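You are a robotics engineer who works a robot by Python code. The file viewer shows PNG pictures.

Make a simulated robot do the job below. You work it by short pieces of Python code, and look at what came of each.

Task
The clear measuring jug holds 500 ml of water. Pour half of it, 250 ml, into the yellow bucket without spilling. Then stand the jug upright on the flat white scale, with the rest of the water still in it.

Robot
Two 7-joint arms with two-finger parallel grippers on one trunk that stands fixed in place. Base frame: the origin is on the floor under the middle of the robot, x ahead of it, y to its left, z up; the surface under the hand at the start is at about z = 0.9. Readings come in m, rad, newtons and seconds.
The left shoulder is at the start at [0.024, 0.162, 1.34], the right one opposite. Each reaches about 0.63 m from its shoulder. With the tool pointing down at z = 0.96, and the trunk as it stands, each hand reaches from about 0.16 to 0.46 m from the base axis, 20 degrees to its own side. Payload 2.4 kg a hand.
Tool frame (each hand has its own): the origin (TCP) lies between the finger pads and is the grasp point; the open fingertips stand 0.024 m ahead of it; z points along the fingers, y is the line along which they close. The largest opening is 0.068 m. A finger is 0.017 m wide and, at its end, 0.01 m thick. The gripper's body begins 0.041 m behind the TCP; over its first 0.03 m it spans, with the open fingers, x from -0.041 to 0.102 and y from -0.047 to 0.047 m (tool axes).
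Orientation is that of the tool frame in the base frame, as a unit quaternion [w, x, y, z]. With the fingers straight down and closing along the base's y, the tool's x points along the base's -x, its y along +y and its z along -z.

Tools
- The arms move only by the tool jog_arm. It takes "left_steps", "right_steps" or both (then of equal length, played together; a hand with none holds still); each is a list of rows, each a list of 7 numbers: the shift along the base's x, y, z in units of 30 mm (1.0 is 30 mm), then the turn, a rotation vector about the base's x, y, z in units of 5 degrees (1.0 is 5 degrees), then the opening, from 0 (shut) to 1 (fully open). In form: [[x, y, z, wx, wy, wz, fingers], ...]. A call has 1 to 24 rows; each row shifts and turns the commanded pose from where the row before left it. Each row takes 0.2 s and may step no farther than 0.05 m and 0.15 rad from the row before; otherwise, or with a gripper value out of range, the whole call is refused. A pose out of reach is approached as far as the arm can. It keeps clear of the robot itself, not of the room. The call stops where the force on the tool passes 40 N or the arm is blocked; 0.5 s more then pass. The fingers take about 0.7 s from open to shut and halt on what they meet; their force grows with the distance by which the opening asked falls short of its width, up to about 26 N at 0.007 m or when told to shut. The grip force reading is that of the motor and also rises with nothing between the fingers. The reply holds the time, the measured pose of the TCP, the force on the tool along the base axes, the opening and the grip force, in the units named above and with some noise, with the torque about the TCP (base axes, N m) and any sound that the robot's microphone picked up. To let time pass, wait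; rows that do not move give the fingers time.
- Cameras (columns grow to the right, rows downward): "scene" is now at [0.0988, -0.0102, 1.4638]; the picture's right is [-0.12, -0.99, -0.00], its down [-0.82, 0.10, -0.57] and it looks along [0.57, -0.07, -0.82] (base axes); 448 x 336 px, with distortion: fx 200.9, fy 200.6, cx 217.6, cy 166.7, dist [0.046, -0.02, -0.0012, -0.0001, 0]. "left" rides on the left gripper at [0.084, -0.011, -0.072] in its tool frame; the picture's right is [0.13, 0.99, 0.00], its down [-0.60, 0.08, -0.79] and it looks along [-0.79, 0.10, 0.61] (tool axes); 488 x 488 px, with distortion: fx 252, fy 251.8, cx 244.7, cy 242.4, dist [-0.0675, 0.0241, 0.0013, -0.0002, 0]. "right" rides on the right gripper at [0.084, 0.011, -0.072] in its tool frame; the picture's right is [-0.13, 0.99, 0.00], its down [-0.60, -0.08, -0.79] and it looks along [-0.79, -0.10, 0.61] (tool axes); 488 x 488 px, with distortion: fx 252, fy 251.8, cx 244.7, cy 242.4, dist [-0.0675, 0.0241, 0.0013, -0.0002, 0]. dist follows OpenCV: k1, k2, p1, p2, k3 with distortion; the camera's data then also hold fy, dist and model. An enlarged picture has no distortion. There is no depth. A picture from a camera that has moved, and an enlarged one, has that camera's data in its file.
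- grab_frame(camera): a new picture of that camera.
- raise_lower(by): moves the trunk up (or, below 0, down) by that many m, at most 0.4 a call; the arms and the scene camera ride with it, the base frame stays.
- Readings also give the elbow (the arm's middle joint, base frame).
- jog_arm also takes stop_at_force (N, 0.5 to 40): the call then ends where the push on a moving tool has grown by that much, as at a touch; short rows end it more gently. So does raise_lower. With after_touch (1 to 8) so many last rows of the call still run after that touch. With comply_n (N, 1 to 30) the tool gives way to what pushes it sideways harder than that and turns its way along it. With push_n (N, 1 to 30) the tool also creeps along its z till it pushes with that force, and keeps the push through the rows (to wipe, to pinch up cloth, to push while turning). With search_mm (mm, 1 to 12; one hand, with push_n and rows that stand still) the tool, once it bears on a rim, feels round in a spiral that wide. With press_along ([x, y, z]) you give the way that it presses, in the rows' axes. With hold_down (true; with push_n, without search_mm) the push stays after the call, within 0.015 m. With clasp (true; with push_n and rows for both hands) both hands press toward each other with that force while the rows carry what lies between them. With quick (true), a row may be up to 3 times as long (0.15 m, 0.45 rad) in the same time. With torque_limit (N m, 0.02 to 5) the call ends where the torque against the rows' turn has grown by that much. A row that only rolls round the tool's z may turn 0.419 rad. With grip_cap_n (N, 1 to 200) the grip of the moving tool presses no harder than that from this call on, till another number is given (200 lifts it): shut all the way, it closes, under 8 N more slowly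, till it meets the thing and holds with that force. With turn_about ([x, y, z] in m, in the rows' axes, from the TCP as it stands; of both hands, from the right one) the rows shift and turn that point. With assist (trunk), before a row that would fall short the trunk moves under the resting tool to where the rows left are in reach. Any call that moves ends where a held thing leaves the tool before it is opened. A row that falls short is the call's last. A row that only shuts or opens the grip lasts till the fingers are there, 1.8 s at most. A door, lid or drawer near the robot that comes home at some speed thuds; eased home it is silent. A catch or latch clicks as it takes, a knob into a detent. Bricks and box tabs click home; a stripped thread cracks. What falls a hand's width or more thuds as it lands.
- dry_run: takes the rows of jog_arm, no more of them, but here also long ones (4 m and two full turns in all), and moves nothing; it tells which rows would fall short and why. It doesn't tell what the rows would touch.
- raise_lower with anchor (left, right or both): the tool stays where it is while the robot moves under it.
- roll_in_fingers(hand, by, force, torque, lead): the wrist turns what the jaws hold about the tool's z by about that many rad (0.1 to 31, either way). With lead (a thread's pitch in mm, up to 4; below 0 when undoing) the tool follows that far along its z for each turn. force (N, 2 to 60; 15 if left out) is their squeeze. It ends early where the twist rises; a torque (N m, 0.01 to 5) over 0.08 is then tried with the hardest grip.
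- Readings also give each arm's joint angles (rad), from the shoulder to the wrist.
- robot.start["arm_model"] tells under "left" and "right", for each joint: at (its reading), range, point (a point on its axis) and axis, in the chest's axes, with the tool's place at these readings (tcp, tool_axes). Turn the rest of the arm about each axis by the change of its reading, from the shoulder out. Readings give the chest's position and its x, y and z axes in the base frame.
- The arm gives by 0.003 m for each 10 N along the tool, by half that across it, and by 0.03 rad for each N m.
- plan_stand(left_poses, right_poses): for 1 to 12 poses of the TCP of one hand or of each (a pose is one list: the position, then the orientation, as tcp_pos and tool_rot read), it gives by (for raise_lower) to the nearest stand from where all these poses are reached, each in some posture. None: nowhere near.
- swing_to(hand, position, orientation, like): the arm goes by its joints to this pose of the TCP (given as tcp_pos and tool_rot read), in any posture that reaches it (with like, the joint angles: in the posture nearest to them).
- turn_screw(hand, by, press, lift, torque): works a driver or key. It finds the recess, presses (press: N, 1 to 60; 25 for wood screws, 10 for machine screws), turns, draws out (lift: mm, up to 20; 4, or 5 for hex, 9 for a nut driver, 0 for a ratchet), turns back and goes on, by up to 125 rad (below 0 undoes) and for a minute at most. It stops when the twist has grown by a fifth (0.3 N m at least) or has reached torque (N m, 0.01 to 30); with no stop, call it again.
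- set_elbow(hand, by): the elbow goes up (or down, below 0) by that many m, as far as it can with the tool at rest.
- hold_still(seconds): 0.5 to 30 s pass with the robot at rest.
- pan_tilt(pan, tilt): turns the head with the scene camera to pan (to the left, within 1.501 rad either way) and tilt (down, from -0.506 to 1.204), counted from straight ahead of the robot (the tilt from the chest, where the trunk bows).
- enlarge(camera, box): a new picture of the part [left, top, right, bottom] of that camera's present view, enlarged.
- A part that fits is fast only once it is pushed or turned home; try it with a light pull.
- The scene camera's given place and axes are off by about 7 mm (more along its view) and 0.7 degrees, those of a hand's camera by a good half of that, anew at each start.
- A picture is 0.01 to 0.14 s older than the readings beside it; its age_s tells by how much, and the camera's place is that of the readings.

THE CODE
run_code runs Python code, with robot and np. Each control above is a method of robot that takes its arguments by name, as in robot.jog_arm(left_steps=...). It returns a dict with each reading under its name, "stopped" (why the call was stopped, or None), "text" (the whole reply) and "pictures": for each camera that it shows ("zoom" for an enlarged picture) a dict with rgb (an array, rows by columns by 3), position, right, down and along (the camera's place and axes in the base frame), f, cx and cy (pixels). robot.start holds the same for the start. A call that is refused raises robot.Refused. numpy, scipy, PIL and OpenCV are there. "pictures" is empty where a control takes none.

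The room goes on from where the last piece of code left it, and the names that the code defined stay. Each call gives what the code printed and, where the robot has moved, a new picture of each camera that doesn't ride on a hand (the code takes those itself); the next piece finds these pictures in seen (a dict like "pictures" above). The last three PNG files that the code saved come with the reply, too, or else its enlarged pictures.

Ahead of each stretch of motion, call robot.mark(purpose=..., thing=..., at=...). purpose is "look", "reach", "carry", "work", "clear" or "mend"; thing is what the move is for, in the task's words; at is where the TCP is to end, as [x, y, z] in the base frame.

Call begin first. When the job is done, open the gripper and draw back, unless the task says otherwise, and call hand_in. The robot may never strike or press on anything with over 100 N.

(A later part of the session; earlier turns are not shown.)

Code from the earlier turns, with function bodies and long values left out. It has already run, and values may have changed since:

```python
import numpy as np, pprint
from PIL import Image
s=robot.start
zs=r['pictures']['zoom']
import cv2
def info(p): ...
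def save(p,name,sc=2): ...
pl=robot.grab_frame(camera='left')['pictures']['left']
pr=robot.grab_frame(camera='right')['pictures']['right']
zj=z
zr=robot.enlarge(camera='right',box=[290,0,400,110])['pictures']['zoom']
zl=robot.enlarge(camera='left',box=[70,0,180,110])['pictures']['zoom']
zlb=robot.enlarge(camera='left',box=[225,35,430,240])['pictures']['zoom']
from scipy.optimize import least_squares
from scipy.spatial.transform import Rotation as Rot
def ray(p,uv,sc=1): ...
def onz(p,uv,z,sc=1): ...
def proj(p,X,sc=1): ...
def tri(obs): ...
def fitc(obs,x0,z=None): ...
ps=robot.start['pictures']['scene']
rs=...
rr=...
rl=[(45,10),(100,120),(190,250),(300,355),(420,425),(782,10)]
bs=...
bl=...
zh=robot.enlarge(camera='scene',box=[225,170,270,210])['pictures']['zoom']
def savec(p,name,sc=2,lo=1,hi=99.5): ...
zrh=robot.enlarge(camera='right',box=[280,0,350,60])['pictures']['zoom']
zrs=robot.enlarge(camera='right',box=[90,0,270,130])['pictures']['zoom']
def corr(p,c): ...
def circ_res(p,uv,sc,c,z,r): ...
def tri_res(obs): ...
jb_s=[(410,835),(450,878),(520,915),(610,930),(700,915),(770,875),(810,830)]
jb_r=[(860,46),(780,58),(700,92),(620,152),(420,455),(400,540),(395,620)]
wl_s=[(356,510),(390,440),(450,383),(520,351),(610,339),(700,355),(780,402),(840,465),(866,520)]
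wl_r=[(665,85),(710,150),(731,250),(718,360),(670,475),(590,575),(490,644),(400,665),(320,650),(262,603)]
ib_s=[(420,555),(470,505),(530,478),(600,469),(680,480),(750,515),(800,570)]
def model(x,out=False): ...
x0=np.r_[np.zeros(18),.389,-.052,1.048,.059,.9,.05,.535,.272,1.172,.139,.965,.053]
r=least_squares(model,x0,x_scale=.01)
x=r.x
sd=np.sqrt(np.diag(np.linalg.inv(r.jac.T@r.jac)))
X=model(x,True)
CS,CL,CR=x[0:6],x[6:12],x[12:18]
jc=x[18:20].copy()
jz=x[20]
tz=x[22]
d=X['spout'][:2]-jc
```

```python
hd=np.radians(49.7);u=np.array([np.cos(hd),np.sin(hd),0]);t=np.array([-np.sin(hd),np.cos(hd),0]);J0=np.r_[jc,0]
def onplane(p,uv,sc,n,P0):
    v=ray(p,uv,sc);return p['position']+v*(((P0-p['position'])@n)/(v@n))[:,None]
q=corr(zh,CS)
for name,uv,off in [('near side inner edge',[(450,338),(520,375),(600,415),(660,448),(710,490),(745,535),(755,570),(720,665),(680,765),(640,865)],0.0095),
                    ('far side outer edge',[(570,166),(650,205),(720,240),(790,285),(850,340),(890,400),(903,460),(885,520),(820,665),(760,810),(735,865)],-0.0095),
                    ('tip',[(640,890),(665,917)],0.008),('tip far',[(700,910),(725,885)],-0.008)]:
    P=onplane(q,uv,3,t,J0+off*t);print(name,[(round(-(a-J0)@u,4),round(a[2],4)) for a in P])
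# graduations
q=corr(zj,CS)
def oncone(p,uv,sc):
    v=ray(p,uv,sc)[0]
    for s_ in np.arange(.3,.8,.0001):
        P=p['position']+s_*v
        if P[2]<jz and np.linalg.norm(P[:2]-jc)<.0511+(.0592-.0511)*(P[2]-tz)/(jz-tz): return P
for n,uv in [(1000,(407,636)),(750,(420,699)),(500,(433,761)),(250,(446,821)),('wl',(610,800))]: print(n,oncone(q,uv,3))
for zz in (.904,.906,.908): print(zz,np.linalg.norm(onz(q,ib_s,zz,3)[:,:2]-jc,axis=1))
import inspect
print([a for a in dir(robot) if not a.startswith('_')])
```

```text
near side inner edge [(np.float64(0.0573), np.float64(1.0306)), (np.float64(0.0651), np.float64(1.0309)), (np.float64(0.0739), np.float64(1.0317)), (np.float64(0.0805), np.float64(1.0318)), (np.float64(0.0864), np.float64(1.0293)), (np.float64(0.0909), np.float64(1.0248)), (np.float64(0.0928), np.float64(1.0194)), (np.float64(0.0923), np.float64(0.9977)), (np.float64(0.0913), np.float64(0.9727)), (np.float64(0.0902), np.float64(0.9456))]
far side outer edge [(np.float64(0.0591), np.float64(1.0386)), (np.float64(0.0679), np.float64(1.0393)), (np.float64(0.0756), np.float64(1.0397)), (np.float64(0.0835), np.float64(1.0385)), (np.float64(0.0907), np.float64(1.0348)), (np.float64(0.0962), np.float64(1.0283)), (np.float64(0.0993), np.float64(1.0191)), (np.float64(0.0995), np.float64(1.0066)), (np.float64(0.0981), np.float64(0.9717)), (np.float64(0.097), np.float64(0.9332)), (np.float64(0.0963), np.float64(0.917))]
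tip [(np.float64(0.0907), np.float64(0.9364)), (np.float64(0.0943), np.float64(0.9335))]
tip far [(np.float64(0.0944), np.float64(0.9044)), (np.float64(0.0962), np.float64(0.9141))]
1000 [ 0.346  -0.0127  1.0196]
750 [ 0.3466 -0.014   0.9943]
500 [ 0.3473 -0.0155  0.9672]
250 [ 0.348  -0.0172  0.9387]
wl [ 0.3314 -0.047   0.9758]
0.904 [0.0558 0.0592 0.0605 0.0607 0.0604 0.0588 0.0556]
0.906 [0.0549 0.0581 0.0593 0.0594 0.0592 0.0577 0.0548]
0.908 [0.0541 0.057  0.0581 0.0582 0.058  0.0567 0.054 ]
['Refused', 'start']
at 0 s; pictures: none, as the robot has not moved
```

```python
AM=robot.start['arm_model']
def fk(side,q,chest=None,full=False):
    m=AM[side];R=np.eye(3);p=np.zeros(3);pts=[]
    for a,pt,q0,qi in zip(m['axis'],m['point'],m['at'],q):
        a=np.array(a)/np.linalg.norm(a);pt=np.array(pt);pts.append(R@pt+p)
        Ri=Rot.from_rotvec(a*(qi-q0)).as_matrix();p=p+R@(pt-Ri@pt);R=R@Ri
    cp,ca=chest if chest is not None else CH
    P=R@np.array(m['tcp'])+p;T=R@np.array(m['tool_axes']).T
    if full: return cp+ca@P,ca@T,[cp+ca@x for x in pts]
    return cp+ca@P,ca@T
CH=(np.array(s['chest position']),np.array(s['chest axes']).T)
q0=np.array(s['right_joint angles']);print(fk('right',q0,full=True))
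def toolR(h,p,up=True):
    h,p=np.radians([h,p]);z=np.array([np.cos(h)*np.cos(p),np.sin(h)*np.cos(p),-np.sin(p)]);y=np.array([np.sin(h),-np.cos(h),0])*(1 if up else -1)
    return np.stack([np.cross(y,z),y,z],1)
def quat(R): q=Rot.from_matrix(R).as_quat();return [float(q[3]),*map(float,q[:3])]
def Rq(q): return Rot.from_quat([q[1],q[2],q[3],q[0]]).as_matrix()
def ik(side,P,R,qs,dz=0,w=.003):
    lo,hi=np.array(AM[side]['range']).T;ch=(CH[0]+[0,0,dz],CH[1])
    def f(q):
        p,T=fk(side,q,ch);return np.r_[p-P,.2*Rot.from_matrix(T@R.T).as_rotvec(),w*(q-qs)]
    r=least_squares(f,np.clip(qs,lo+.011,hi-.011),bounds=(lo+.01,hi-.01));return r.x,np.linalg.norm(r.fun[:6]),fk(side,r.x,ch,True)[2][3]
G=J0-.084*u+[0,0,1.028]
rng=np.random.default_rng(0);lo,hi=np.array(AM['right']['range']).T
for up in (True,False):
    print('camera up',up)
    for i in range(14):
        q,e,el=ik('right',G,toolR(49.7,-5,up),rng.uniform(lo,hi)*.7)
        if e<.002: print(q.round(2),el.round(3))
r=robot.grab_frame(camera='scene');print({k:v for k,v in r.items() if k!='pictures'})
```

```text
(array([ 0.3225, -0.2211,  1.4527]), array([[-1.    ,  0.0009,  0.003 ],
       [ 0.001 ,  1.    ,  0.0006],
       [-0.003 ,  0.0006, -1.    ]]), [array([ 0.0241, -0.1011,  1.34  ]), array([ 0.024 , -0.1623,  1.3401]), array([ 0.0501, -0.2024,  1.3935]), array([ 0.1314, -0.2798,  1.5205]), array([ 0.193 , -0.2745,  1.5636]), array([ 0.322 , -0.2212,  1.6187]), array([ 0.3222, -0.2211,  1.5637])])
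camera up True
[ 0.33 -0.39  1.18  1.35 -2.08  1.84 -1.98] [ 0.105 -0.094  1.124]
[-0.09  0.16  0.14  1.35 -1.13  1.1  -1.96] [ 0.026 -0.204  1.103]
[-0.06  0.03  0.31  1.35 -1.32  1.23 -1.9 ] [ 0.031 -0.178  1.1  ]
[-0.09  0.16  0.14  1.35 -1.13  1.1  -1.95] [ 0.025 -0.204  1.103]
[-0.08  0.37 -0.15  1.35 -0.77  0.91 -2.11] [ 0.027 -0.246  1.115]
[ 0.73  0.84 -1.83  1.35 -2.13 -1.03 -0.03] [ 0.135 -0.324  1.201]
[ 0.83  0.82 -2.01  1.35 -2.02 -1.1  -0.07] [ 0.148 -0.32   1.208]
[-0.03  0.55 -0.42  1.35  2.75 -0.8   0.81] [ 0.039 -0.278  1.13 ]
[ 0.61  0.86 -1.63  1.35 -2.27 -0.96  0.03] [ 0.121 -0.326  1.193]
[-0.08  0.41 -0.2   1.35 -0.71  0.89 -2.15] [ 0.028 -0.253  1.117]
[-0.05  0.    0.35  1.35 -1.36  1.26 -1.89] [ 0.033 -0.172  1.1  ]
[ 0.25 -0.36  1.04  1.35  1.18 -1.76  1.2 ] [ 0.091 -0.1    1.117]
camera up False
[ 0.09 -0.22  0.71  1.35  1.45 -1.54 -1.88] [ 0.06  -0.127  1.105]
[-0.04 -0.02  0.38  1.35  1.75 -1.29 -1.89] [ 0.035 -0.167  1.1  ]
[ 0.34  0.82 -1.18  1.35  0.52  0.83  0.23] [ 0.09  -0.321  1.172]
[ 0.3   0.81 -1.12  1.35  0.46  0.82  0.26] [ 0.085 -0.32   1.169]
[ 0.21  0.78 -0.95  1.35 -2.85 -0.79 -2.77] [ 0.073 -0.315  1.16 ]
[-0.09  0.23  0.05  1.35 -1.02  1.04  1.15] [ 0.024 -0.218  1.106]
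[ 1.06  0.69 -2.43  1.36 -1.73 -1.3   2.99] [ 0.181 -0.302  1.224]
[-0.06  0.46 -0.27  1.35 -0.6   0.86  0.93] [ 0.031 -0.262  1.121]
[-0.03 -0.03  0.4   1.35 -1.4   1.3   1.25] [ 0.036 -0.166  1.1  ]
{'stopped': None, 'text': 'taken', 'taken': ''}
at 0 s; pictures: none, as the robot has not moved
```

```python
print('left wall',onz(pl,[(905,268),(970,215)],0,2))
def rows_between(poses,grip):
    out=[]
    for i in range(1,len(poses)):
        (p0,R0),(p1,R1)=poses[i-1],poses[i]
        g=grip[i-1] if hasattr(grip,'__len__') else grip
        out.append([*map(float,(p1-p0)/.03),*map(float,np.degrees(Rot.from_matrix(R1@R0.T).as_rotvec())/5),float(g)])
    return out
def ease(n):
    a=np.linspace(0,1,n+1);return a*a*(3-2*a)
def line(p0,R0,p1,R1,n):
    rv=Rot.from_matrix(R1@R0.T).as_rotvec()
    return [(p0+(p1-p0)*a,Rot.from_rotvec(rv*a).as_matrix()@R0) for a in ease(n)]
PR0,RR0=np.array(s['right_tcp_pos']),Rq(s['right_tool_rot']);PL0,RL0=np.array(s['left_tcp_pos']),Rq(s['left_tool_rot'])
ql0=np.array(s['left_joint angles'])
for P,yaw,pit in [((.24,.38,1.42),0,90),((.24,.38,1.42),-30,90),((.24,.38,1.36),-30,90),((.24,.38,1.33),0,90),((.2,.36,1.33),-20,90),((.24,.38,1.42),30,90),((.22,.36,1.38),0,90)]:
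    q=ql0.copy();R1=toolR(yaw,pit,False);me=0
    for p_,R_ in line(PL0,RL0,np.array(P),R1,12): q,e,el=ik('left',p_,R_,q);me=max(me,e)
    print(P,yaw,q.round(2),round(me,4),round(e,4),el.round(2))
    print('  ',robot.dry_run(left_steps=rows_between(line(PL0,RL0,np.array(P),R1,12),1))['text'])
PG=G-.07*u+[0,0,.015];RG=toolR(49.7,-5)
print(robot.dry_run(right_steps=rows_between(line(PR0,RR0,PG,RG,24),1)))
```

```text
left wall [[0.9282 1.5428 0.    ]
 [0.7515 1.6061 0.    ]]
(0.24, 0.38, 1.42) 0 [ 2.96  1.05 -2.51  1.34 -1.12  2.   -2.99] 0.0381 0.0381 [0.07 0.36 1.47]
   left hand would fall short: row 9, 10, 11, 12 (row 9: joint 1, 6 at its end (1 is at the shoulder); short by 0.016 m and 0.0 rad; another posture of the arm reaches the last pose; with assist the robot looks for a place from which the rows are in reach)
(0.24, 0.38, 1.42) -30 [ 2.96  1.23 -2.29  1.72 -1.16  2.   -2.99] 0.0866 0.0866 [0.06 0.38 1.43]
   left hand would fall short: row 7, 8, 9, 10, 11, 12 (row 7: the arm would meet the robot's body; short by 0.025 m and 0.035 rad; another posture of the arm reaches the last pose; with assist the robot looks for a place from which the rows are in reach)
(0.24, 0.38, 1.36) -30 [ 2.96  1.36 -2.37  1.86 -1.25  2.   -2.99] 0.0699 0.0699 [0.06 0.39 1.4 ]
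   left hand would fall short: row 8, 9, 10, 11, 12 (row 8: the arm would meet the robot's body; short by 0.034 m and 0.052 rad; another posture of the arm reaches the last pose; with assist the robot looks for a place from which the rows are in reach)
(0.24, 0.38, 1.33) 0 [ 2.96  1.37 -2.49  1.63 -1.32  2.   -2.94] 0.0166 0.0166 [0.06 0.39 1.4 ]
   left hand would fall short: row 10, 11, 12 (row 10: joint 1, 6 at its end (1 is at the shoulder); short by 0.01 m and 0.0 rad; another posture of the arm reaches the last pose; with assist the robot looks for a place from which the rows are in reach)
(0.2, 0.36, 1.33) -20 [ 2.96  1.42 -2.43  1.89 -1.26  2.   -2.99] 0.0527 0.0527 [0.05 0.4  1.39]
   left hand would fall short: row 9, 10, 11, 12 (row 9: joint 1, 6 at its end (1 is at the shoulder); short by 0.021 m and 0.017 rad; another posture of the arm reaches the last pose; with assist the robot looks for a place from which the rows are in reach)
(0.24, 0.38, 1.42) 30 [ 2.96  1.02 -2.56  1.25 -1.11  2.   -2.61] 0.0331 0.0331 [0.07 0.36 1.47]
   left hand would fall short: row 9, 10, 11, 12 (row 9: joint 1, 6 at its end (1 is at the shoulder); short by 0.016 m and 0.035 rad; another posture of the arm reaches the last pose; with assist the robot looks for a place from which the rows are in reach)
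(0.22, 0.36, 1.38) 0 [ 2.96  1.2  -2.47  1.57 -1.16  2.   -2.89] 0.0429 0.0429 [0.07 0.38 1.44]
   left hand would fall short: row 9, 10, 11, 12 (row 9: joint 1, 6 at its end (1 is at the shoulder); short by 0.017 m and 0.0 rad; another posture of the arm reaches the last pose; with assist the robot looks for a place from which the rows are in reach)
{'stopped': None, 'text': 'right hand would fall short: row 17, 18, 19, 20, 21, 22, 23, 24 (row 17: joint 1, 7 at its end (1 is at the shoulder); short by 0.014 m and 0.087 rad; another posture of the arm reaches the last pose; with assist the robot looks for a place from which the rows are in reach)', 'right hand would fall short': 'row 17, 18, 19, 20, 21, 22, 23, 24 (row 17: joint 1, 7 at its end (1 is at the shoulder); short by 0.014 m and 0.087 rad; another posture of the arm reaches the last pose; with assist the robot looks for a place from which the rows are in reach)', 'pictures': {}}
at 0 s; pictures: scene
```

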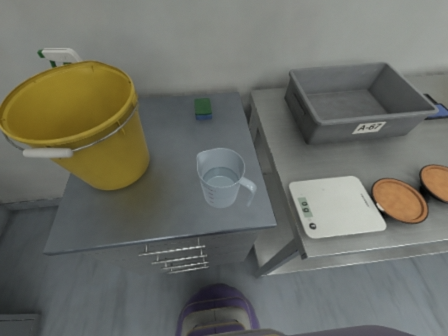

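```python
for P,yaw,pit in [((.28,.40,1.34),-10,55),((.28,.42,1.34),0,55),((.28,.42,1.36),-20,60),((.3,.42,1.38),-20,55),((.3,.42,1.36),-35,55),((.28,.42,1.3),-30,55)]:
    q=ql0.copy();R1=toolR(yaw,pit,False);me=0
    for p_,R_ in line(PL0,RL0,np.array(P),R1,12): q,e,el=ik('left',p_,R_,q);me=max(me,e)
    print(P,yaw,pit,q.round(2),round(me,4),round(e,4),el.round(2))
    print('  ',robot.dry_run(left_steps=rows_between(line(PL0,RL0,np.array(P),R1,12),1))['text'])
# jug volume model (jug frame: x to the spout, z up from its underside)
H=jz-tz
gx,gy,gz=np.meshgrid(np.arange(-.06,.072,.001)+.0005,np.arange(-.06,.06,.001)+.0005,np.arange(.003,H,.001)+.0005,indexing='ij')
rin=.0497+(.058-.0497)*gz/H
m=np.hypot(gx,gy)<rin;VX,VZ=gx[m],gz[m]
for zz in (.9387,.9672,.9943,1.0196): print(zz,(VZ<zz-tz).sum()*1e-3)
def vol(th,rl=.070):
    th=np.radians(th);return ((VZ-H)*np.cos(th)-(VX-rl)*np.sin(th)<0).sum()*1e-3
for th in range(44,72,2): print(th,round(vol(th)),round(vol(th,.058)))
BC=np.array([.542,.275,0]);BZ=1.165
def jugR(h,th): return Rot.from_euler('ZY',[h,th],degrees=True).as_matrix()
LIP=np.array([.071,0,H])
def tcp_from_jug(Pb,Rj): return Pb+Rj@TJ,Rj@RJ
def pour_pose(L,h,th): Rj=jugR(h,th);return tcp_from_jug(L-Rj@LIP,Rj)
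for gp in (0,-10):
  TJ=np.array([-.084,0,1.028-tz]);RJ=toolR(0,gp)
  for dz in (0,.06,.12):
    q=np.array([-0.03,.5,-.35,1.35,-.5,.85,-2.2]);print('gp',gp,'dz',dz)
    q,e,el=ik('right',G,toolR(49.7,gp),q,dz);print(' grasp',q.round(2),round(e,4))
    h=42;uu=jugR(h,0)[:,0];L=BC-.065*uu+[0,0,1.23]
    for zz in np.linspace(0,.28,8): q,e,el=ik('right',G+[0,0,zz],toolR(49.7,gp),q,dz)
    print(' lifted',q.round(2),round(e,4))
    for th in (10,20,30,40,50,56,62,66):
        q,e,el=ik('right',*pour_pose(L+[0,0,max(0,50-th)*.002]-uu*max(0,50-th)*.001,h,th),q,dz)
        if th in(10,50,62,66):print(' ',th,q.round(2),round(e,4),el.round(2))
```

```text
(0.28, 0.4, 1.34) -10 55 [ 2.86  1.74 -2.06  1.9  -1.57  1.77 -2.99] 0.0301 0.0301 [0.03 0.4  1.32]
   left hand would fall short: row 10, 11, 12 (row 10: joint 7 at its end (1 is at the shoulder); short by 0.022 m and 0.052 rad; another posture of the arm reaches the last pose; with assist the robot looks for a place from which the rows are in reach)
(0.28, 0.42, 1.34) 0 55 [ 2.21  1.73 -1.5   1.83 -1.58  1.65 -2.99] 0.0146 0.0146 [0.01 0.4  1.33]
   left hand would fall short: row 11, 12 (row 11: joint 7 at its end (1 is at the shoulder); short by 0.016 m and 0.035 rad; another posture of the arm reaches the last pose; with assist the robot looks for a place from which the rows are in reach)
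(0.28, 0.42, 1.36) -20 60 [ 0.59  1.4   0.36  1.79 -1.56  2.   -2.99] 0.0675 0.0675 [0.06 0.4  1.33]
   left hand would fall short: row 8, 9, 10, 11, 12 (row 8: joint 7 at its end (1 is at the shoulder); short by 0.016 m and 0.035 rad; another posture of the arm reaches the last pose; with assist the robot looks for a place from which the rows are in reach)
(0.3, 0.42, 1.38) -20 55 [ 0.87  1.42  0.09  1.74 -1.57  1.9  -2.99] 0.0694 0.0694 [0.07 0.4  1.34]
   left hand would fall short: row 8, 9, 10, 11, 12 (row 8: joint 7 at its end (1 is at the shoulder); short by 0.022 m and 0.052 rad; another posture of the arm reaches the last pose; with assist the robot looks for a place from which the rows are in reach)
(0.3, 0.42, 1.36) -35 55 [ 0.74  1.31  0.27  1.81 -1.51  2.   -2.99] 0.1078 0.1078 [0.08 0.4  1.32]
   left hand would fall short: row 7, 8, 9, 10, 11, 12 (row 7: joint 7 at its end (1 is at the shoulder); short by 0.016 m and 0.035 rad; another posture of the arm reaches the last pose; with assist the robot looks for a place from which the rows are in reach)
(0.28, 0.42, 1.3) -30 55 [-0.2   1.33  0.94  2.   -1.57  1.77 -2.99] 0.0996 0.0996 [0.03 0.4  1.3 ]
   left hand would fall short: row 7, 8, 9, 10, 11, 12 (row 7: joint 7 at its end (1 is at the shoulder); short by 0.004 m and 0.017 rad; another posture of the arm reaches the last pose; with assist the robot looks for a place from which the rows are in reach)
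0.9387 267.908
0.9672 511.392
0.9943 770.176
1.0196 1014.448
44 627 735
46 584 699
48 539 661
50 490 620
52 440 576
54 392 530
56 345 483
58 300 436
60 257 391
62 218 348
64 181 306
66 146 267
68 115 229
70 87 193
gp 0 dz 0
 grasp [-0.07  0.56 -0.37  1.44 -0.56  0.71 -2.18] 0.0
 lifted [ 0.5   1.45 -0.6   2.39 -0.21 -0.01 -1.52] 0.0003
  10 [ 1.24  0.33 -1.22  2.21  0.24 -1.18 -2.07] 0.0002 [ 0.25 -0.22  1.27]
  50 [ 1.66 -0.16 -1.08  1.17  1.07 -1.44 -2.62] 0.0001 [ 0.25 -0.1   1.37]
  62 [ 2.01 -0.39 -1.51  0.5   1.75 -1.34 -2.93] 0.0139 [ 0.22 -0.05  1.43]
  66 [ 2.04 -0.39 -1.57  0.49  1.83 -1.34 -2.95] 0.0308 [ 0.21 -0.05  1.43]
gp 0 dz 0.06
 grasp [ 0.07  0.4  -0.38  0.98 -0.55  0.96 -2.37] 0.0001
 lifted [ 0.09  1.26 -0.37  2.3  -0.34  0.06 -1.66] 0.0
  10 [ 0.23 -0.29 -0.47  2.17 -2.85  1.13 -0.32] 0.0195 [ 0.09 -0.08  1.18]
  50 [ 1.34 -0.2  -0.94  1.29 -2.39  1.5   0.46] 0.0001 [ 0.25 -0.09  1.36]
  62 [ 1.81 -0.39 -1.35  0.58 -1.7   1.33  0.26] 0.0027 [ 0.23 -0.05  1.45]
  66 [ 1.89 -0.39 -1.56  0.55 -1.44  1.29  0.24] 0.0187 [ 0.23 -0.05  1.46]
gp 0 dz 0.12
 grasp [ 0.35  0.21 -0.39  0.24 -0.54  1.27 -2.63] 0.0158
 lifted [-0.05  1.06 -0.37  2.15 -0.42  0.19 -1.81] 0.0
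  10 [-0.03 -0.39 -0.43  2.08 -2.85  0.92 -0.61] 0.0065 [ 0.04 -0.06  1.24]
  50 [ 1.2  -0.15 -1.03  1.34 -2.47  1.39  0.47] 0.0 [ 0.24 -0.1   1.38]
  62 [ 1.5  -0.39 -1.04  0.72 -2.2   1.39  0.27] 0.0002 [ 0.24 -0.05  1.45]
  66 [ 1.72 -0.39 -1.53  0.59 -1.61  1.23  0.27] 0.0117 [ 0.23 -0.05  1.49]
gp -10 dz 0
 grasp [-0.02  0.44 -0.31  1.25 -0.48  0.96 -2.32] 0.0
 lifted [ 0.09  1.2  -0.21  2.35 -0.24  0.06 -1.67] 0.0
  10 [ 0.89  0.23 -1.02  2.22 -0.   -1.05 -2.32] 0.0002 [ 0.21 -0.2   1.2 ]
  50 [ 1.43 -0.16 -0.89  1.39  0.74 -1.47 -2.64] 0.0 [ 0.26 -0.1   1.32]
  62 [ 1.72 -0.39 -0.84  0.73  0.92 -1.47 -2.87] 0.0001 [ 0.23 -0.05  1.39]
  66 [ 1.99 -0.39 -1.46  0.51  1.67 -1.26 -2.92] 0.0091 [ 0.22 -0.05  1.43]
gp -10 dz 0.06
 grasp [ 0.22  0.28 -0.34  0.58 -0.49  1.3  -2.53] 0.0004
 lifted [-0.06  1.02 -0.22  2.24 -0.33  0.21 -1.82] 0.0
  10 [ 0.6   0.23 -0.99  2.16 -0.15 -0.84 -2.43] 0.0001 [ 0.17 -0.2   1.21]
  50 [ 1.19 -0.16 -0.89  1.48  0.56 -1.43 -2.68] 0.0 [ 0.25 -0.1   1.33]
  62 [ 1.45 -0.36 -0.81  0.96  0.71 -1.48 -2.84] 0.0001 [ 0.24 -0.06  1.39]
  66 [ 1.69 -0.39 -1.08  0.66  1.1  -1.35 -2.87] 0.0006 [ 0.23 -0.05  1.43]
gp -10 dz 0.12
 grasp [ 0.33  0.2  -0.34  0.23 -0.51  1.37 -2.67] 0.036
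 lifted [-0.13  0.84 -0.24  2.06 -0.42  0.39 -1.95] 0.0
  10 [ 0.4   0.23 -0.96  2.03 -0.29 -0.59 -2.46] 0.0001 [ 0.13 -0.2   1.24]
  50 [ 1.01 -0.14 -0.94  1.49  0.45 -1.32 -2.71] 0.0 [ 0.23 -0.11  1.35]
  62 [ 1.26 -0.33 -0.86  1.06  0.6  -1.41 -2.84] 0.0 [ 0.24 -0.07  1.4 ]
  66 [ 1.4  -0.39 -0.9   0.82  0.74 -1.37 -2.88] 0.0001 [ 0.24 -0.05  1.44]
at 0 s; pictures: scene
```

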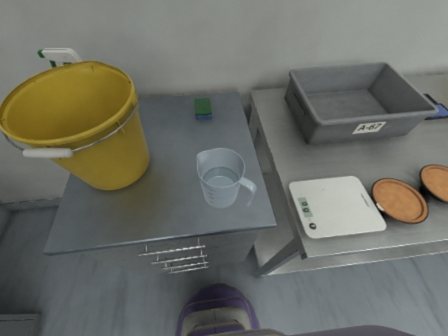

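```python
def pz(P,R): return [*map(float,P),*quat(R)]
for gp in (0,-10):
  TJ=np.array([-.084,0,1.028-tz]);RJ=toolR(0,gp)
  print('gp',gp,'grasp',robot.plan_stand(right_poses=[pz(G,toolR(49.7,gp)),pz(G-.07*u,toolR(49.7,gp))])['text'])
  for h in (-20,0,20):
    print(' place',h,robot.plan_stand(right_poses=[pz(*tcp_from_jug(np.array([.303,-.375,.923]),jugR(h,0)))])['text'])
  for h in (40,50,60):
    for d in (.05,.065,.08):
      L=BC-d*jugR(50,0)[:,0]+[0,0,1.23]
      r=robot.plan_stand(right_poses=[pz(*pour_pose(L,h,th)) for th in (45,56,64)])
      print('  ',h,d,r['text'])
```

```text
gp 0 grasp by: -0.1
 place -20 by: 0.0
 place 0 by: 0.0
 place 20 by: -0.1
   40 0.05 by: None
   40 0.065 by: None
   40 0.08 by: None
   50 0.05 by: None
   50 0.065 by: None
   50 0.08 by: None
   60 0.05 by: None
   60 0.065 by: None
   60 0.08 by: None
gp -10 grasp by: -0.1
 place -20 by: 0.0
 place 0 by: -0.1
 place 20 by: -0.1
   40 0.05 by: None
   40 0.065 by: 0.2
   40 0.08 by: 0.1
   50 0.05 by: None
   50 0.065 by: None
   50 0.08 by: 0.2
   60 0.05 by: None
   60 0.065 by: None
   60 0.08 by: None
at 0 s; pictures: scene
```

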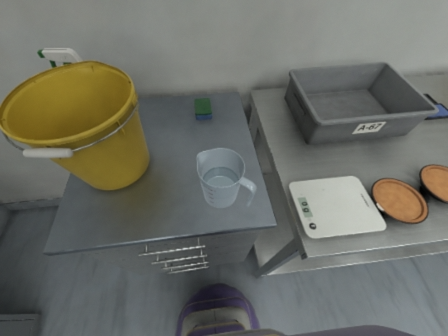

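```python
import time
t0=time.time()
for gp in (0,-10,-15):
  TJ=np.array([-.084,0,1.028-tz]);RJ=toolR(0,gp)
  print('gp',gp)
  for h in (15,25,35,45):
    out=[]
    for d in (.05,.065,.08,.095):
      L=BC-d*jugR(45,0)[:,0]+[0,0,1.22]
      out.append(robot.plan_stand(right_poses=[pz(*pour_pose(L,h,th)) for th in (48,62)])['text'])
    print('  ',h,out)
print(time.time()-t0)
for gp in (0,-10):
  TJ=np.array([-.084,0,1.028-tz]);RJ=toolR(0,gp)
  for d in (.065,.08):
    L=BC-d*jugR(45,0)[:,0]+[0,0,1.22]
    print(gp,d,robot.dry_run(right_steps=rows_between(line(PR0,RR0,*pour_pose(L,35,62),24),1))['text'])
  print('grasp',robot.dry_run(right_steps=rows_between(line(PR0,RR0,G,toolR(49.7,gp),24),1))['text'])
  print(robot.plan_stand(right_poses=[pz(G,toolR(49.7,gp))])['text'],robot.plan_stand(right_poses=[pz(G-.07*u,toolR(49.7,gp))])['text'])
```

```text
gp 0
   15 ['by: None', 'by: None', 'by: None', 'by: None']
   25 ['by: None', 'by: None', 'by: None', 'by: 0.1']
   35 ['by: None', 'by: None', 'by: 0.1', 'by: 0.1']
   45 ['by: None', 'by: None', 'by: 0.2', 'by: 0.2']
gp -10
   15 ['by: None', 'by: None', 'by: None', 'by: 0.1']
   25 ['by: None', 'by: 0.1', 'by: 0.1', 'by: 0.1']
   35 ['by: None', 'by: 0.1', 'by: 0.1', 'by: 0.1']
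   45 ['by: None', 'by: 0.1', 'by: 0.1', 'by: 0.1']
gp -15
   15 ['by: None', 'by: None', 'by: 0.1', 'by: 0.1']
   25 ['by: 0.1', 'by: 0.1', 'by: 0.1', 'by: 0.1']
   35 ['by: 0.1', 'by: 0.1', 'by: 0.1', 'by: 0.1']
   45 ['by: 0.1', 'by: 0.1', 'by: 0.1', 'by: 0.1']
2.7333803176879883
0 0.065 right hand would fall short: row 7, 8, 9, 10, 11, 12, 13, 14, 15, 16, 17, 18, 19, 20, 21, 22, 23, 24 (row 7: joint 2, 6 at its end (1 is at the shoulder); short by 0.011 m and 0.07 rad; the last pose is in reach with the trunk moved by 0.1 m; with assist the robot looks for a place from which the rows are in reach)
0 0.08 right hand would fall short: row 8, 9, 10, 11, 12, 13, 14, 15, 16, 17, 18, 19, 20, 21, 22, 23, 24 (row 8: joint 2, 6 at its end (1 is at the shoulder); short by 0.023 m and 0.14 rad; the last pose is in reach with the trunk moved by 0.1 m; with assist the robot looks for a place from which the rows are in reach)
grasp right hand would fall short: row 16, 17, 18, 19, 20, 21, 22, 23, 24 (row 16: joint 1, 7 at its end (1 is at the shoulder); short by 0.007 m and 0.035 rad; another posture of the arm reaches the last pose; with assist the robot looks for a place from which the rows are in reach)
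by: -0.1 by: 0.0
-10 0.065 right hand would fall short: row 8, 9, 10, 11, 12, 13, 14, 15, 16, 17, 18, 19, 20, 21, 22, 23, 24 (row 8: joint 2 at its end (1 is at the shoulder); short by 0.021 m and 0.122 rad; the last pose is in reach with the trunk moved by 0.1 m; with assist the robot looks for a place from which the rows are in reach)
-10 0.08 right hand would fall short: row 9, 10, 11, 12, 13, 14, 15, 16, 17, 18, 19, 20, 21, 22, 23, 24 (row 9: joint 2 at its end (1 is at the shoulder); short by 0.025 m and 0.14 rad; the last pose is in reach with the trunk moved by 0.05 m; with assist the robot looks for a place from which the rows are in reach)
grasp right hand would fall short: row 16, 17, 18, 19, 20, 21, 22, 23, 24 (row 16: joint 1, 7 at its end (1 is at the shoulder); short by 0.025 m and 0.14 rad; another posture of the arm reaches the last pose; with assist the robot looks for a place from which the rows are in reach)
by: -0.1 by: -0.1
at 0 s; pictures: scene
```

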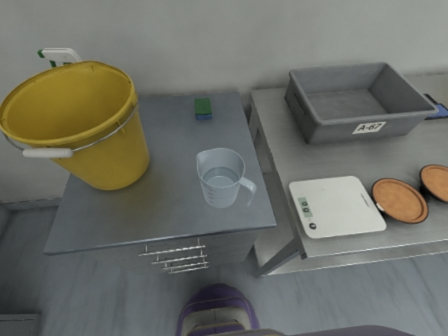

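```python
CAM={'left':(np.array([.084,-.011,-.072]),np.array([[.13,.99,0],[-.6,.08,-.79],[-.79,.1,.61]])),'right':(np.array([.084,.011,-.072]),np.array([[-.13,.99,0],[-.6,-.08,-.79],[-.79,-.1,.61]]))}
def campix(side,P,R,X):
    o,B=CAM[side];c=B@(R.T@(X-P)-o);return np.array([244.7+252*c[0]/c[2],242.4+252*c[1]/c[2]])
res=[]
for X_ in (.2,.25,.3):
 for Y_ in (.36,.42):
  for Z_ in (1.15,1.2,1.25,1.3):
   for yaw in (-40,-25,-10,5):
    for pit in (55,70,85):
        P=np.array([X_,Y_,Z_]);R1=toolR(yaw,pit,False)
        a=campix('left',P+[0,0,.1],R1,np.array([.38,.14,1.2]));b=campix('left',P+[0,0,.1],R1,np.array([.5,.23,1.22]))
        if min(*a,*b)<30: continue
        q=ql0.copy();me=0
        for p_,R_ in line(PL0-[.008,0,0],RL0,P,R1,5)[1:]: q,e,el=ik('left',p_,R_,q)
        if e<.002: res.append((P,yaw,pit,q.round(2),a.round(),b.round()))
for r in res: print(*r)
```

```text
[0.2  0.36 1.15] -40 55 [ 0.02  2.28 -1.12  2.05 -2.7  -0.56 -2.33] [194. 211.] [280. 233.]
[0.2  0.36 1.15] -40 70 [-0.18  2.43 -0.93  2.12 -2.85 -0.41 -2.05] [190. 259.] [277. 281.]
[0.2  0.36 1.15] -25 55 [ 0.13  2.3  -1.19  2.18 -2.48 -0.36 -2.35] [142. 203.] [231. 230.]
[0.2  0.36 1.15] -25 70 [-0.32  2.55 -0.95  2.2  -2.23 -0.39 -2.37] [138. 251.] [227. 279.]
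[0.2  0.36 1.15] -10 55 [ 0.31  2.29 -1.26  2.3  -1.99 -0.11 -2.67] [ 80. 192.] [181. 225.]
[0.2  0.36 1.2 ] -25 55 [ 0.11  2.52 -1.16  2.21 -2.52 -0.52 -2.21] [145. 169.] [233. 202.]
[0.2  0.36 1.25] -10 85 [ 2.34  1.86 -1.82  2.14 -1.49  2.   -2.99] [ 96. 219.] [179. 269.]
[0.2  0.36 1.25] 5 85 [ 2.33  1.86 -1.81  2.15 -1.51  2.   -2.73] [ 36. 188.] [127. 258.]
[0.2  0.36 1.3 ] -10 85 [ 1.68  1.77 -1.08  2.04 -1.32  2.   -2.99] [107. 193.] [183. 245.]
[0.2  0.36 1.3 ] 5 70 [ 2.4   1.9  -1.6   2.21 -1.47  2.   -2.73] [ 41. 103.] [137. 180.]
[0.2  0.36 1.3 ] 5 85 [ 1.65  1.77 -1.06  2.05 -1.33  2.   -2.72] [ 53. 160.] [135. 233.]
[0.2  0.42 1.15] -40 55 [ 0.03  2.17 -1.15  1.72 -2.85 -0.77 -2.21] [168. 212.] [251. 233.]
[0.2  0.42 1.15] -40 70 [-0.28  2.36 -0.99  1.82 -2.79 -0.64 -2.15] [164. 262.] [248. 282.]
[0.2  0.42 1.15] -40 85 [-0.5   2.56 -0.89  1.87 -2.81 -0.54 -2.  ] [156. 314.] [246. 336.]
[0.2  0.42 1.15] -25 55 [ 0.07  2.23 -1.21  1.87 -2.64 -0.59 -2.2 ] [109. 203.] [201. 228.]
[0.2  0.42 1.15] -25 70 [-0.19  2.37 -1.01  1.9  -2.79 -0.5  -1.92] [105. 253.] [196. 279.]
[0.2  0.42 1.15] -25 85 [-0.49  2.56 -0.89  1.9  -2.81 -0.51 -1.74] [ 95. 304.] [190. 334.]
[0.2  0.42 1.15] -10 55 [-0.05  2.31 -1.2   2.01 -2.13 -0.48 -2.44] [ 34. 189.] [146. 223.]
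[0.2  0.42 1.2 ] -40 70 [-0.18  2.5  -1.03  1.83 -2.85 -0.78 -2.05] [168. 234.] [249. 256.]
[0.2  0.42 1.2 ] -25 55 [ 0.12  2.39 -1.2   1.9  -2.74 -0.69 -2.03] [113. 170.] [203. 201.]
[0.2  0.42 1.2 ] -25 70 [-0.19  2.56 -1.06  1.91 -2.71 -0.67 -1.94] [112. 222.] [199. 252.]
[0.2  0.42 1.2 ] -10 55 [ 0.06  2.48 -1.22  2.04 -2.4  -0.54 -2.13] [ 39. 150.] [149. 194.]
[0.25 0.36 1.15] -40 55 [-0.23  2.28 -0.84  1.93 -2.6  -0.57 -2.26] [167. 204.] [266. 230.]
[0.25 0.36 1.15] -40 70 [-0.35  2.44 -0.71  1.97 -2.85 -0.46 -1.89] [164. 250.] [263. 276.]
[0.25 0.36 1.15] -25 55 [-0.27  2.37 -0.88  2.07 -2.11 -0.46 -2.5 ] [113. 195.] [219. 226.]
[0.25 0.36 1.2 ] -40 55 [-0.04  2.39 -0.88  1.96 -2.8  -0.66 -2.  ] [171. 168.] [268. 198.]
[0.25 0.36 1.2 ] -25 55 [-0.09  2.5  -0.92  2.09 -2.41 -0.51 -2.14] [117. 155.] [222. 194.]
[0.25 0.36 1.25] -10 85 [ 2.53  1.67 -2.13  1.96 -1.51  1.87 -2.99] [ 74. 195.] [171. 255.]
[0.25 0.36 1.3 ] -10 70 [ 2.85  1.77 -2.13  2.01 -1.52  1.93 -2.99] [ 80. 111.] [178. 179.]
[0.25 0.36 1.3 ] -10 85 [ 2.59  1.57 -2.04  1.86 -1.42  1.99 -2.99] [ 88. 167.] [176. 230.]
[0.25 0.36 1.3 ] 5 85 [ 2.62  1.56 -2.07  1.88 -1.43  2.   -2.72] [ 35. 126.] [130. 215.]
[0.25 0.42 1.15] -40 55 [-0.2   2.14 -0.86  1.6  -2.84 -0.77 -2.08] [141. 206.] [235. 229.]
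[0.25 0.42 1.15] -40 70 [-0.46  2.37 -0.77  1.67 -2.79 -0.68 -2.01] [137. 255.] [231. 278.]
[0.25 0.42 1.15] -25 55 [-0.18  2.21 -0.94  1.76 -2.59 -0.58 -2.1 ] [ 78. 195.] [186. 225.]
[0.25 0.42 1.15] -25 70 [-0.6   2.52 -0.86  1.77 -2.31 -0.67 -2.13] [ 75. 243.] [181. 274.]
[0.25 0.42 1.2 ] -40 55 [-0.12  2.29 -0.91  1.63 -2.83 -0.88 -2.02] [144. 173.] [237. 200.]
[0.25 0.42 1.2 ] -25 55 [-0.25  2.45 -0.99  1.79 -2.39 -0.77 -2.16] [ 82. 158.] [188. 195.]
[0.25 0.42 1.2 ] -25 70 [-0.35  2.56 -0.89  1.77 -2.66 -0.7  -1.82] [ 84. 208.] [185. 244.]
[0.25 0.42 1.25] -25 55 [-0.01  2.48 -0.98  1.77 -2.74 -0.8  -1.81] [ 86. 121.] [191. 165.]
[0.3  0.36 1.15] -40 55 [-0.48  2.32 -0.6   1.76 -2.52 -0.62 -2.18] [134. 195.] [249. 225.]
[0.3  0.36 1.15] -25 55 [-0.45  2.38 -0.65  1.91 -2.15 -0.46 -2.31] [ 74. 183.] [204. 221.]
[0.3  0.36 1.2 ] -40 55 [-0.45  2.55 -0.74  1.79 -2.34 -0.82 -2.22] [138. 155.] [251. 190.]
[0.3  0.36 1.25] -40 55 [-0.2   2.53 -0.71  1.77 -2.7  -0.83 -1.87] [142. 115.] [254. 155.]
[0.3  0.42 1.15] -40 55 [-0.58  2.22 -0.61  1.43 -2.63 -0.85 -2.1 ] [108. 198.] [216. 225.]
[0.3  0.42 1.15] -40 70 [-0.65  2.38 -0.58  1.47 -2.8  -0.76 -1.87] [105. 246.] [212. 272.]
[0.3  0.42 1.15] -25 55 [-0.61  2.36 -0.73  1.61 -2.2  -0.74 -2.21] [ 35. 184.] [167. 220.]
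[0.3  0.42 1.2 ] -40 55 [-0.4   2.31 -0.69  1.46 -2.71 -0.93 -1.98] [112. 162.] [219. 193.]
[0.3  0.42 1.2 ] -40 70 [-0.6   2.56 -0.74  1.48 -2.62 -0.92 -1.94] [112. 212.] [215. 241.]
[0.3  0.42 1.2 ] -25 55 [-0.42  2.44 -0.8   1.64 -2.39 -0.77 -2.02] [ 40. 140.] [170. 186.]
[0.3  0.42 1.25] -40 70 [-0.42  2.56 -0.71  1.44 -2.85 -1.02 -1.74] [119. 181.] [217. 212.]
at 0 s; pictures: none, as the robot has not moved
```

```python
for P,yaw,pit in [((.26,.36,1.29),-3,68),((.26,.38,1.28),0,68),((.25,.37,1.27),-3,62)]:
    R1=toolR(yaw,pit,False);P=np.array(P)
    print(P,robot.dry_run(left_steps=rows_between(line(PL0,RL0,P,R1,12),1))['text'],campix('left',P+[0,0,.1],R1,np.array([.38,.14,1.2])),campix('left',P+[0,0,.1],R1,np.array([.5,.23,1.22])))
PG=G-.076*u+[0,0,.012];RG=toolR(49.7,-10)
qg,e,el=ik('right',PG,RG,np.array([-.3,.55,-.35,1.4,-.5,1.1,-2.3]));print(PG,qg,e,el)
for a in np.linspace(0,1,15):
    P,R,pts=fk('right',q0+(qg-q0)*a,full=True);d=(PG-PR0)/np.linalg.norm(PG-PR0);w=P-PR0
    print(P.round(3),R[:,2].round(2),R[:,0].round(2),pts[5].round(2),round(np.linalg.norm(w-d*(w@d)),3))
```

```text
[0.26 0.36 1.29] every row is in reach [39.4287 81.9185] [154.0448 167.5704]
[0.26 0.38 1.28] every row is in reach [ 0.6298 76.0358] [129.1932 168.6916]
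[0.25 0.37 1.27] every row is in reach [22.6735 78.4135] [147.1482 160.9304]
[ 0.2827 -0.1761  1.04  ] [-0.2509  0.5901 -0.1642  1.3801 -0.398   1.0613 -2.3113] 5.561207277221074e-06 [-0.0045 -0.2919  1.1394]
[ 0.323 -0.221  1.453] [ 0.  0. -1.] [-1.  0. -0.] [ 0.32 -0.22  1.62] 0.008
[ 0.324 -0.256  1.434] [ 0.02  0.14 -0.99] [-0.99  0.13 -0.  ] [ 0.32 -0.28  1.6 ] 0.036
[ 0.324 -0.287  1.411] [ 0.05  0.27 -0.96] [-0.97  0.25  0.02] [ 0.32 -0.33  1.57] 0.069
[ 0.322 -0.314  1.383] [ 0.09  0.4  -0.91] [-0.93  0.36  0.07] [ 0.31 -0.38  1.53] 0.099
[ 0.318 -0.336  1.351] [ 0.13  0.52 -0.85] [-0.88  0.46  0.14] [ 0.3  -0.42  1.49] 0.124
[ 0.313 -0.352  1.317] [ 0.18  0.62 -0.76] [-0.82  0.53  0.24] [ 0.28 -0.45  1.44] 0.144
[ 0.308 -0.361  1.28 ] [ 0.24  0.7  -0.67] [-0.74  0.57  0.34] [ 0.27 -0.48  1.39] 0.157
[ 0.302 -0.363  1.241] [ 0.29  0.77 -0.56] [-0.67  0.59  0.46] [ 0.25 -0.49  1.33] 0.163
[ 0.297 -0.357  1.203] [ 0.35  0.82 -0.45] [-0.58  0.57  0.58] [ 0.24 -0.49  1.28] 0.162
[ 0.292 -0.344  1.166] [ 0.41  0.85 -0.34] [-0.5   0.52  0.69] [ 0.22 -0.48  1.22] 0.153
[ 0.288 -0.323  1.131] [ 0.46  0.86 -0.23] [-0.42  0.43  0.8 ] [ 0.21 -0.47  1.17] 0.136
[ 0.285 -0.295  1.099] [ 0.51  0.85 -0.12] [-0.33  0.32  0.89] [ 0.2  -0.44  1.12] 0.112
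[ 0.283 -0.261  1.073] [ 0.56  0.83 -0.01] [-0.26  0.19  0.95] [ 0.19 -0.4   1.07] 0.081
[ 0.282 -0.221  1.053] [0.6  0.79 0.09] [-0.18  0.03  0.98] [ 0.18 -0.35  1.04] 0.043
[ 0.283 -0.176  1.04 ] [0.64 0.75 0.17] [-0.11 -0.13  0.98] [ 0.18 -0.3   1.01] 0.0
at 0 s; pictures: scene
```

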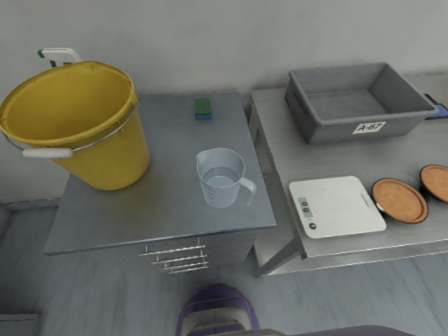

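```python
PLp=np.array([.24,.35,1.28]);RLp=toolR(-4,68,False)
rows=rows_between(line(PL0,RL0,PLp,RLp,12),1)
d=robot.dry_run(left_steps=rows)['text'];print(d)
if 'every row' not in d:
    PLp=np.array([.26,.36,1.29]);RLp=toolR(-3,68,False);rows=rows_between(line(PL0,RL0,PLp,RLp,12),1)
robot.mark(purpose='clear',thing='yellow bucket',at=PLp.tolist())
r=robot.jog_arm(left_steps=rows);print(r['text'])
if not r['stopped']:
    robot.mark(purpose='reach',thing='clear measuring jug',at=PG.tolist())
    r=robot.swing_to(hand='right',position=PG.tolist(),orientation=quat(RG),like=qg.tolist());print(r['text'])
    last=r
    p1=robot.grab_frame(camera='right')['pictures']['right'];save(p1,'a.png');print(info(p1))
    pl1=robot.grab_frame(camera='left')['pictures']['left'];save(pl1,'b.png');print(info(pl1))
    z1=robot.enlarge(camera='scene',box=[185,135,335,265])['pictures']['zoom'];save(z1,'c.png',3);print(info(z1))
```

```text
every row is in reach
clock: 3.4
left_tcp_pos: [0.2345, 0.3517, 1.2808]
left_tool_rot: [0.191, 0.034, 0.981, -0.007]
left_ft_force: [0.3, -0.6, -0.3]
left_torque: [0.01, 0.02, 0.03]
left_gripper_width: 0.0678
left_grasp_force: 0.0
left_joint angles: [2.541, 1.883, -1.859, 2.187, -1.536, 1.864, -2.868]
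left_elbow: [0.0018, 0.3991, 1.2978]
right_tcp_pos: [0.3297, -0.2196, 1.4521]
right_tool_rot: [-0.001, 0.001, 1.0, 0.001]
right_ft_force: [0.1, 0.1, 0.0]
right_torque: [0.01, -0.03, -0.02]
right_gripper_width: 0.068
right_grasp_force: 0.0
right_joint angles: [-0.445, 2.552, 0.846, 1.164, -0.794, 1.943, -2.752]
right_elbow: [0.1342, -0.2813, 1.5221]
left joints allow a turn about the tool's z of: [0.0, -5.76]
trunk travel left (down, up): [-0.553, 0.296]
chest position: [0.0084, 0.0014, 1.3401]
chest axes: [[0.9998, 0.0, -0.021], [0.0, 1.0, -0.001], [0.021, 0.001, 0.9998]]
head pan, tilt: [-0.119, 0.96]
clock: 7.3
left_tcp_pos: [0.2346, 0.3516, 1.2813]
left_tool_rot: [0.191, 0.033, 0.981, -0.008]
left_ft_force: [-0.2, -0.9, -0.6]
left_torque: [0.0, 0.03, 0.02]
left_gripper_width: 0.0678
left_grasp_force: 0.0
left_joint angles: [2.539, 1.876, -1.862, 2.18, -1.534, 1.861, -2.866]
left_elbow: [0.0031, 0.3969, 1.2952]
right_tcp_pos: [0.2815, -0.1768, 1.0388]
right_tool_rot: [-0.322, 0.582, 0.27, 0.696]
right_ft_force: [0.1, -0.3, -1.0]
right_torque: [-0.03, -0.01, -0.02]
right_gripper_width: 0.068
right_grasp_force: 0.0
right_joint angles: [-0.262, 0.586, -0.152, 1.384, -0.403, 1.068, -2.313]
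right_elbow: [-0.004, -0.2906, 1.1396]
trunk travel left (down, up): [-0.553, 0.296]
chest position: [0.0076, 0.0012, 1.34]
chest axes: [[0.9998, 0.0, -0.02], [0.0, 1.0, -0.0008], [0.02, 0.0008, 0.9998]]
head pan, tilt: [-0.119, 0.96]
{'position': [0.2375, -0.2477, 1.1103], 'right': [0.7704, -0.6247, -0.127], 'down': [-0.4967, -0.4634, -0.7338], 'along': [0.3996, 0.6285, -0.6674], 'f': 252.0, 'cx': 244.7, 'cy': 242.4, 'fy': 251.8, 'dist': [-0.0675, 0.0241, 0.0013, -0.0002, 0.0], 'model': 'radial', 'age_s': 0.043}
{'position': [0.1292, 0.3471, 1.3148], 'right': [-0.0532, 0.9974, -0.0499], 'down': [0.2654, 0.0623, 0.9622], 'along': [0.9627, 0.0379, -0.268], 'f': 252.0, 'cx': 244.7, 'cy': 242.4, 'fy': 251.8, 'dist': [-0.0675, 0.0241, 0.0013, -0.0002, 0.0], 'model': 'radial', 'age_s': 0.036}
{'position': [0.095, -0.0079, 1.4639], 'right': [-0.1179, -0.993, 0.001], 'down': [-0.8146, 0.0962, -0.5719], 'along': [0.5679, -0.0682, -0.8203], 'f': 517.6, 'cx': 116.5, 'cy': 81.3, 'age_s': 0.017}
at 7 s; pictures: scene, a.png, b.png, c.png
```

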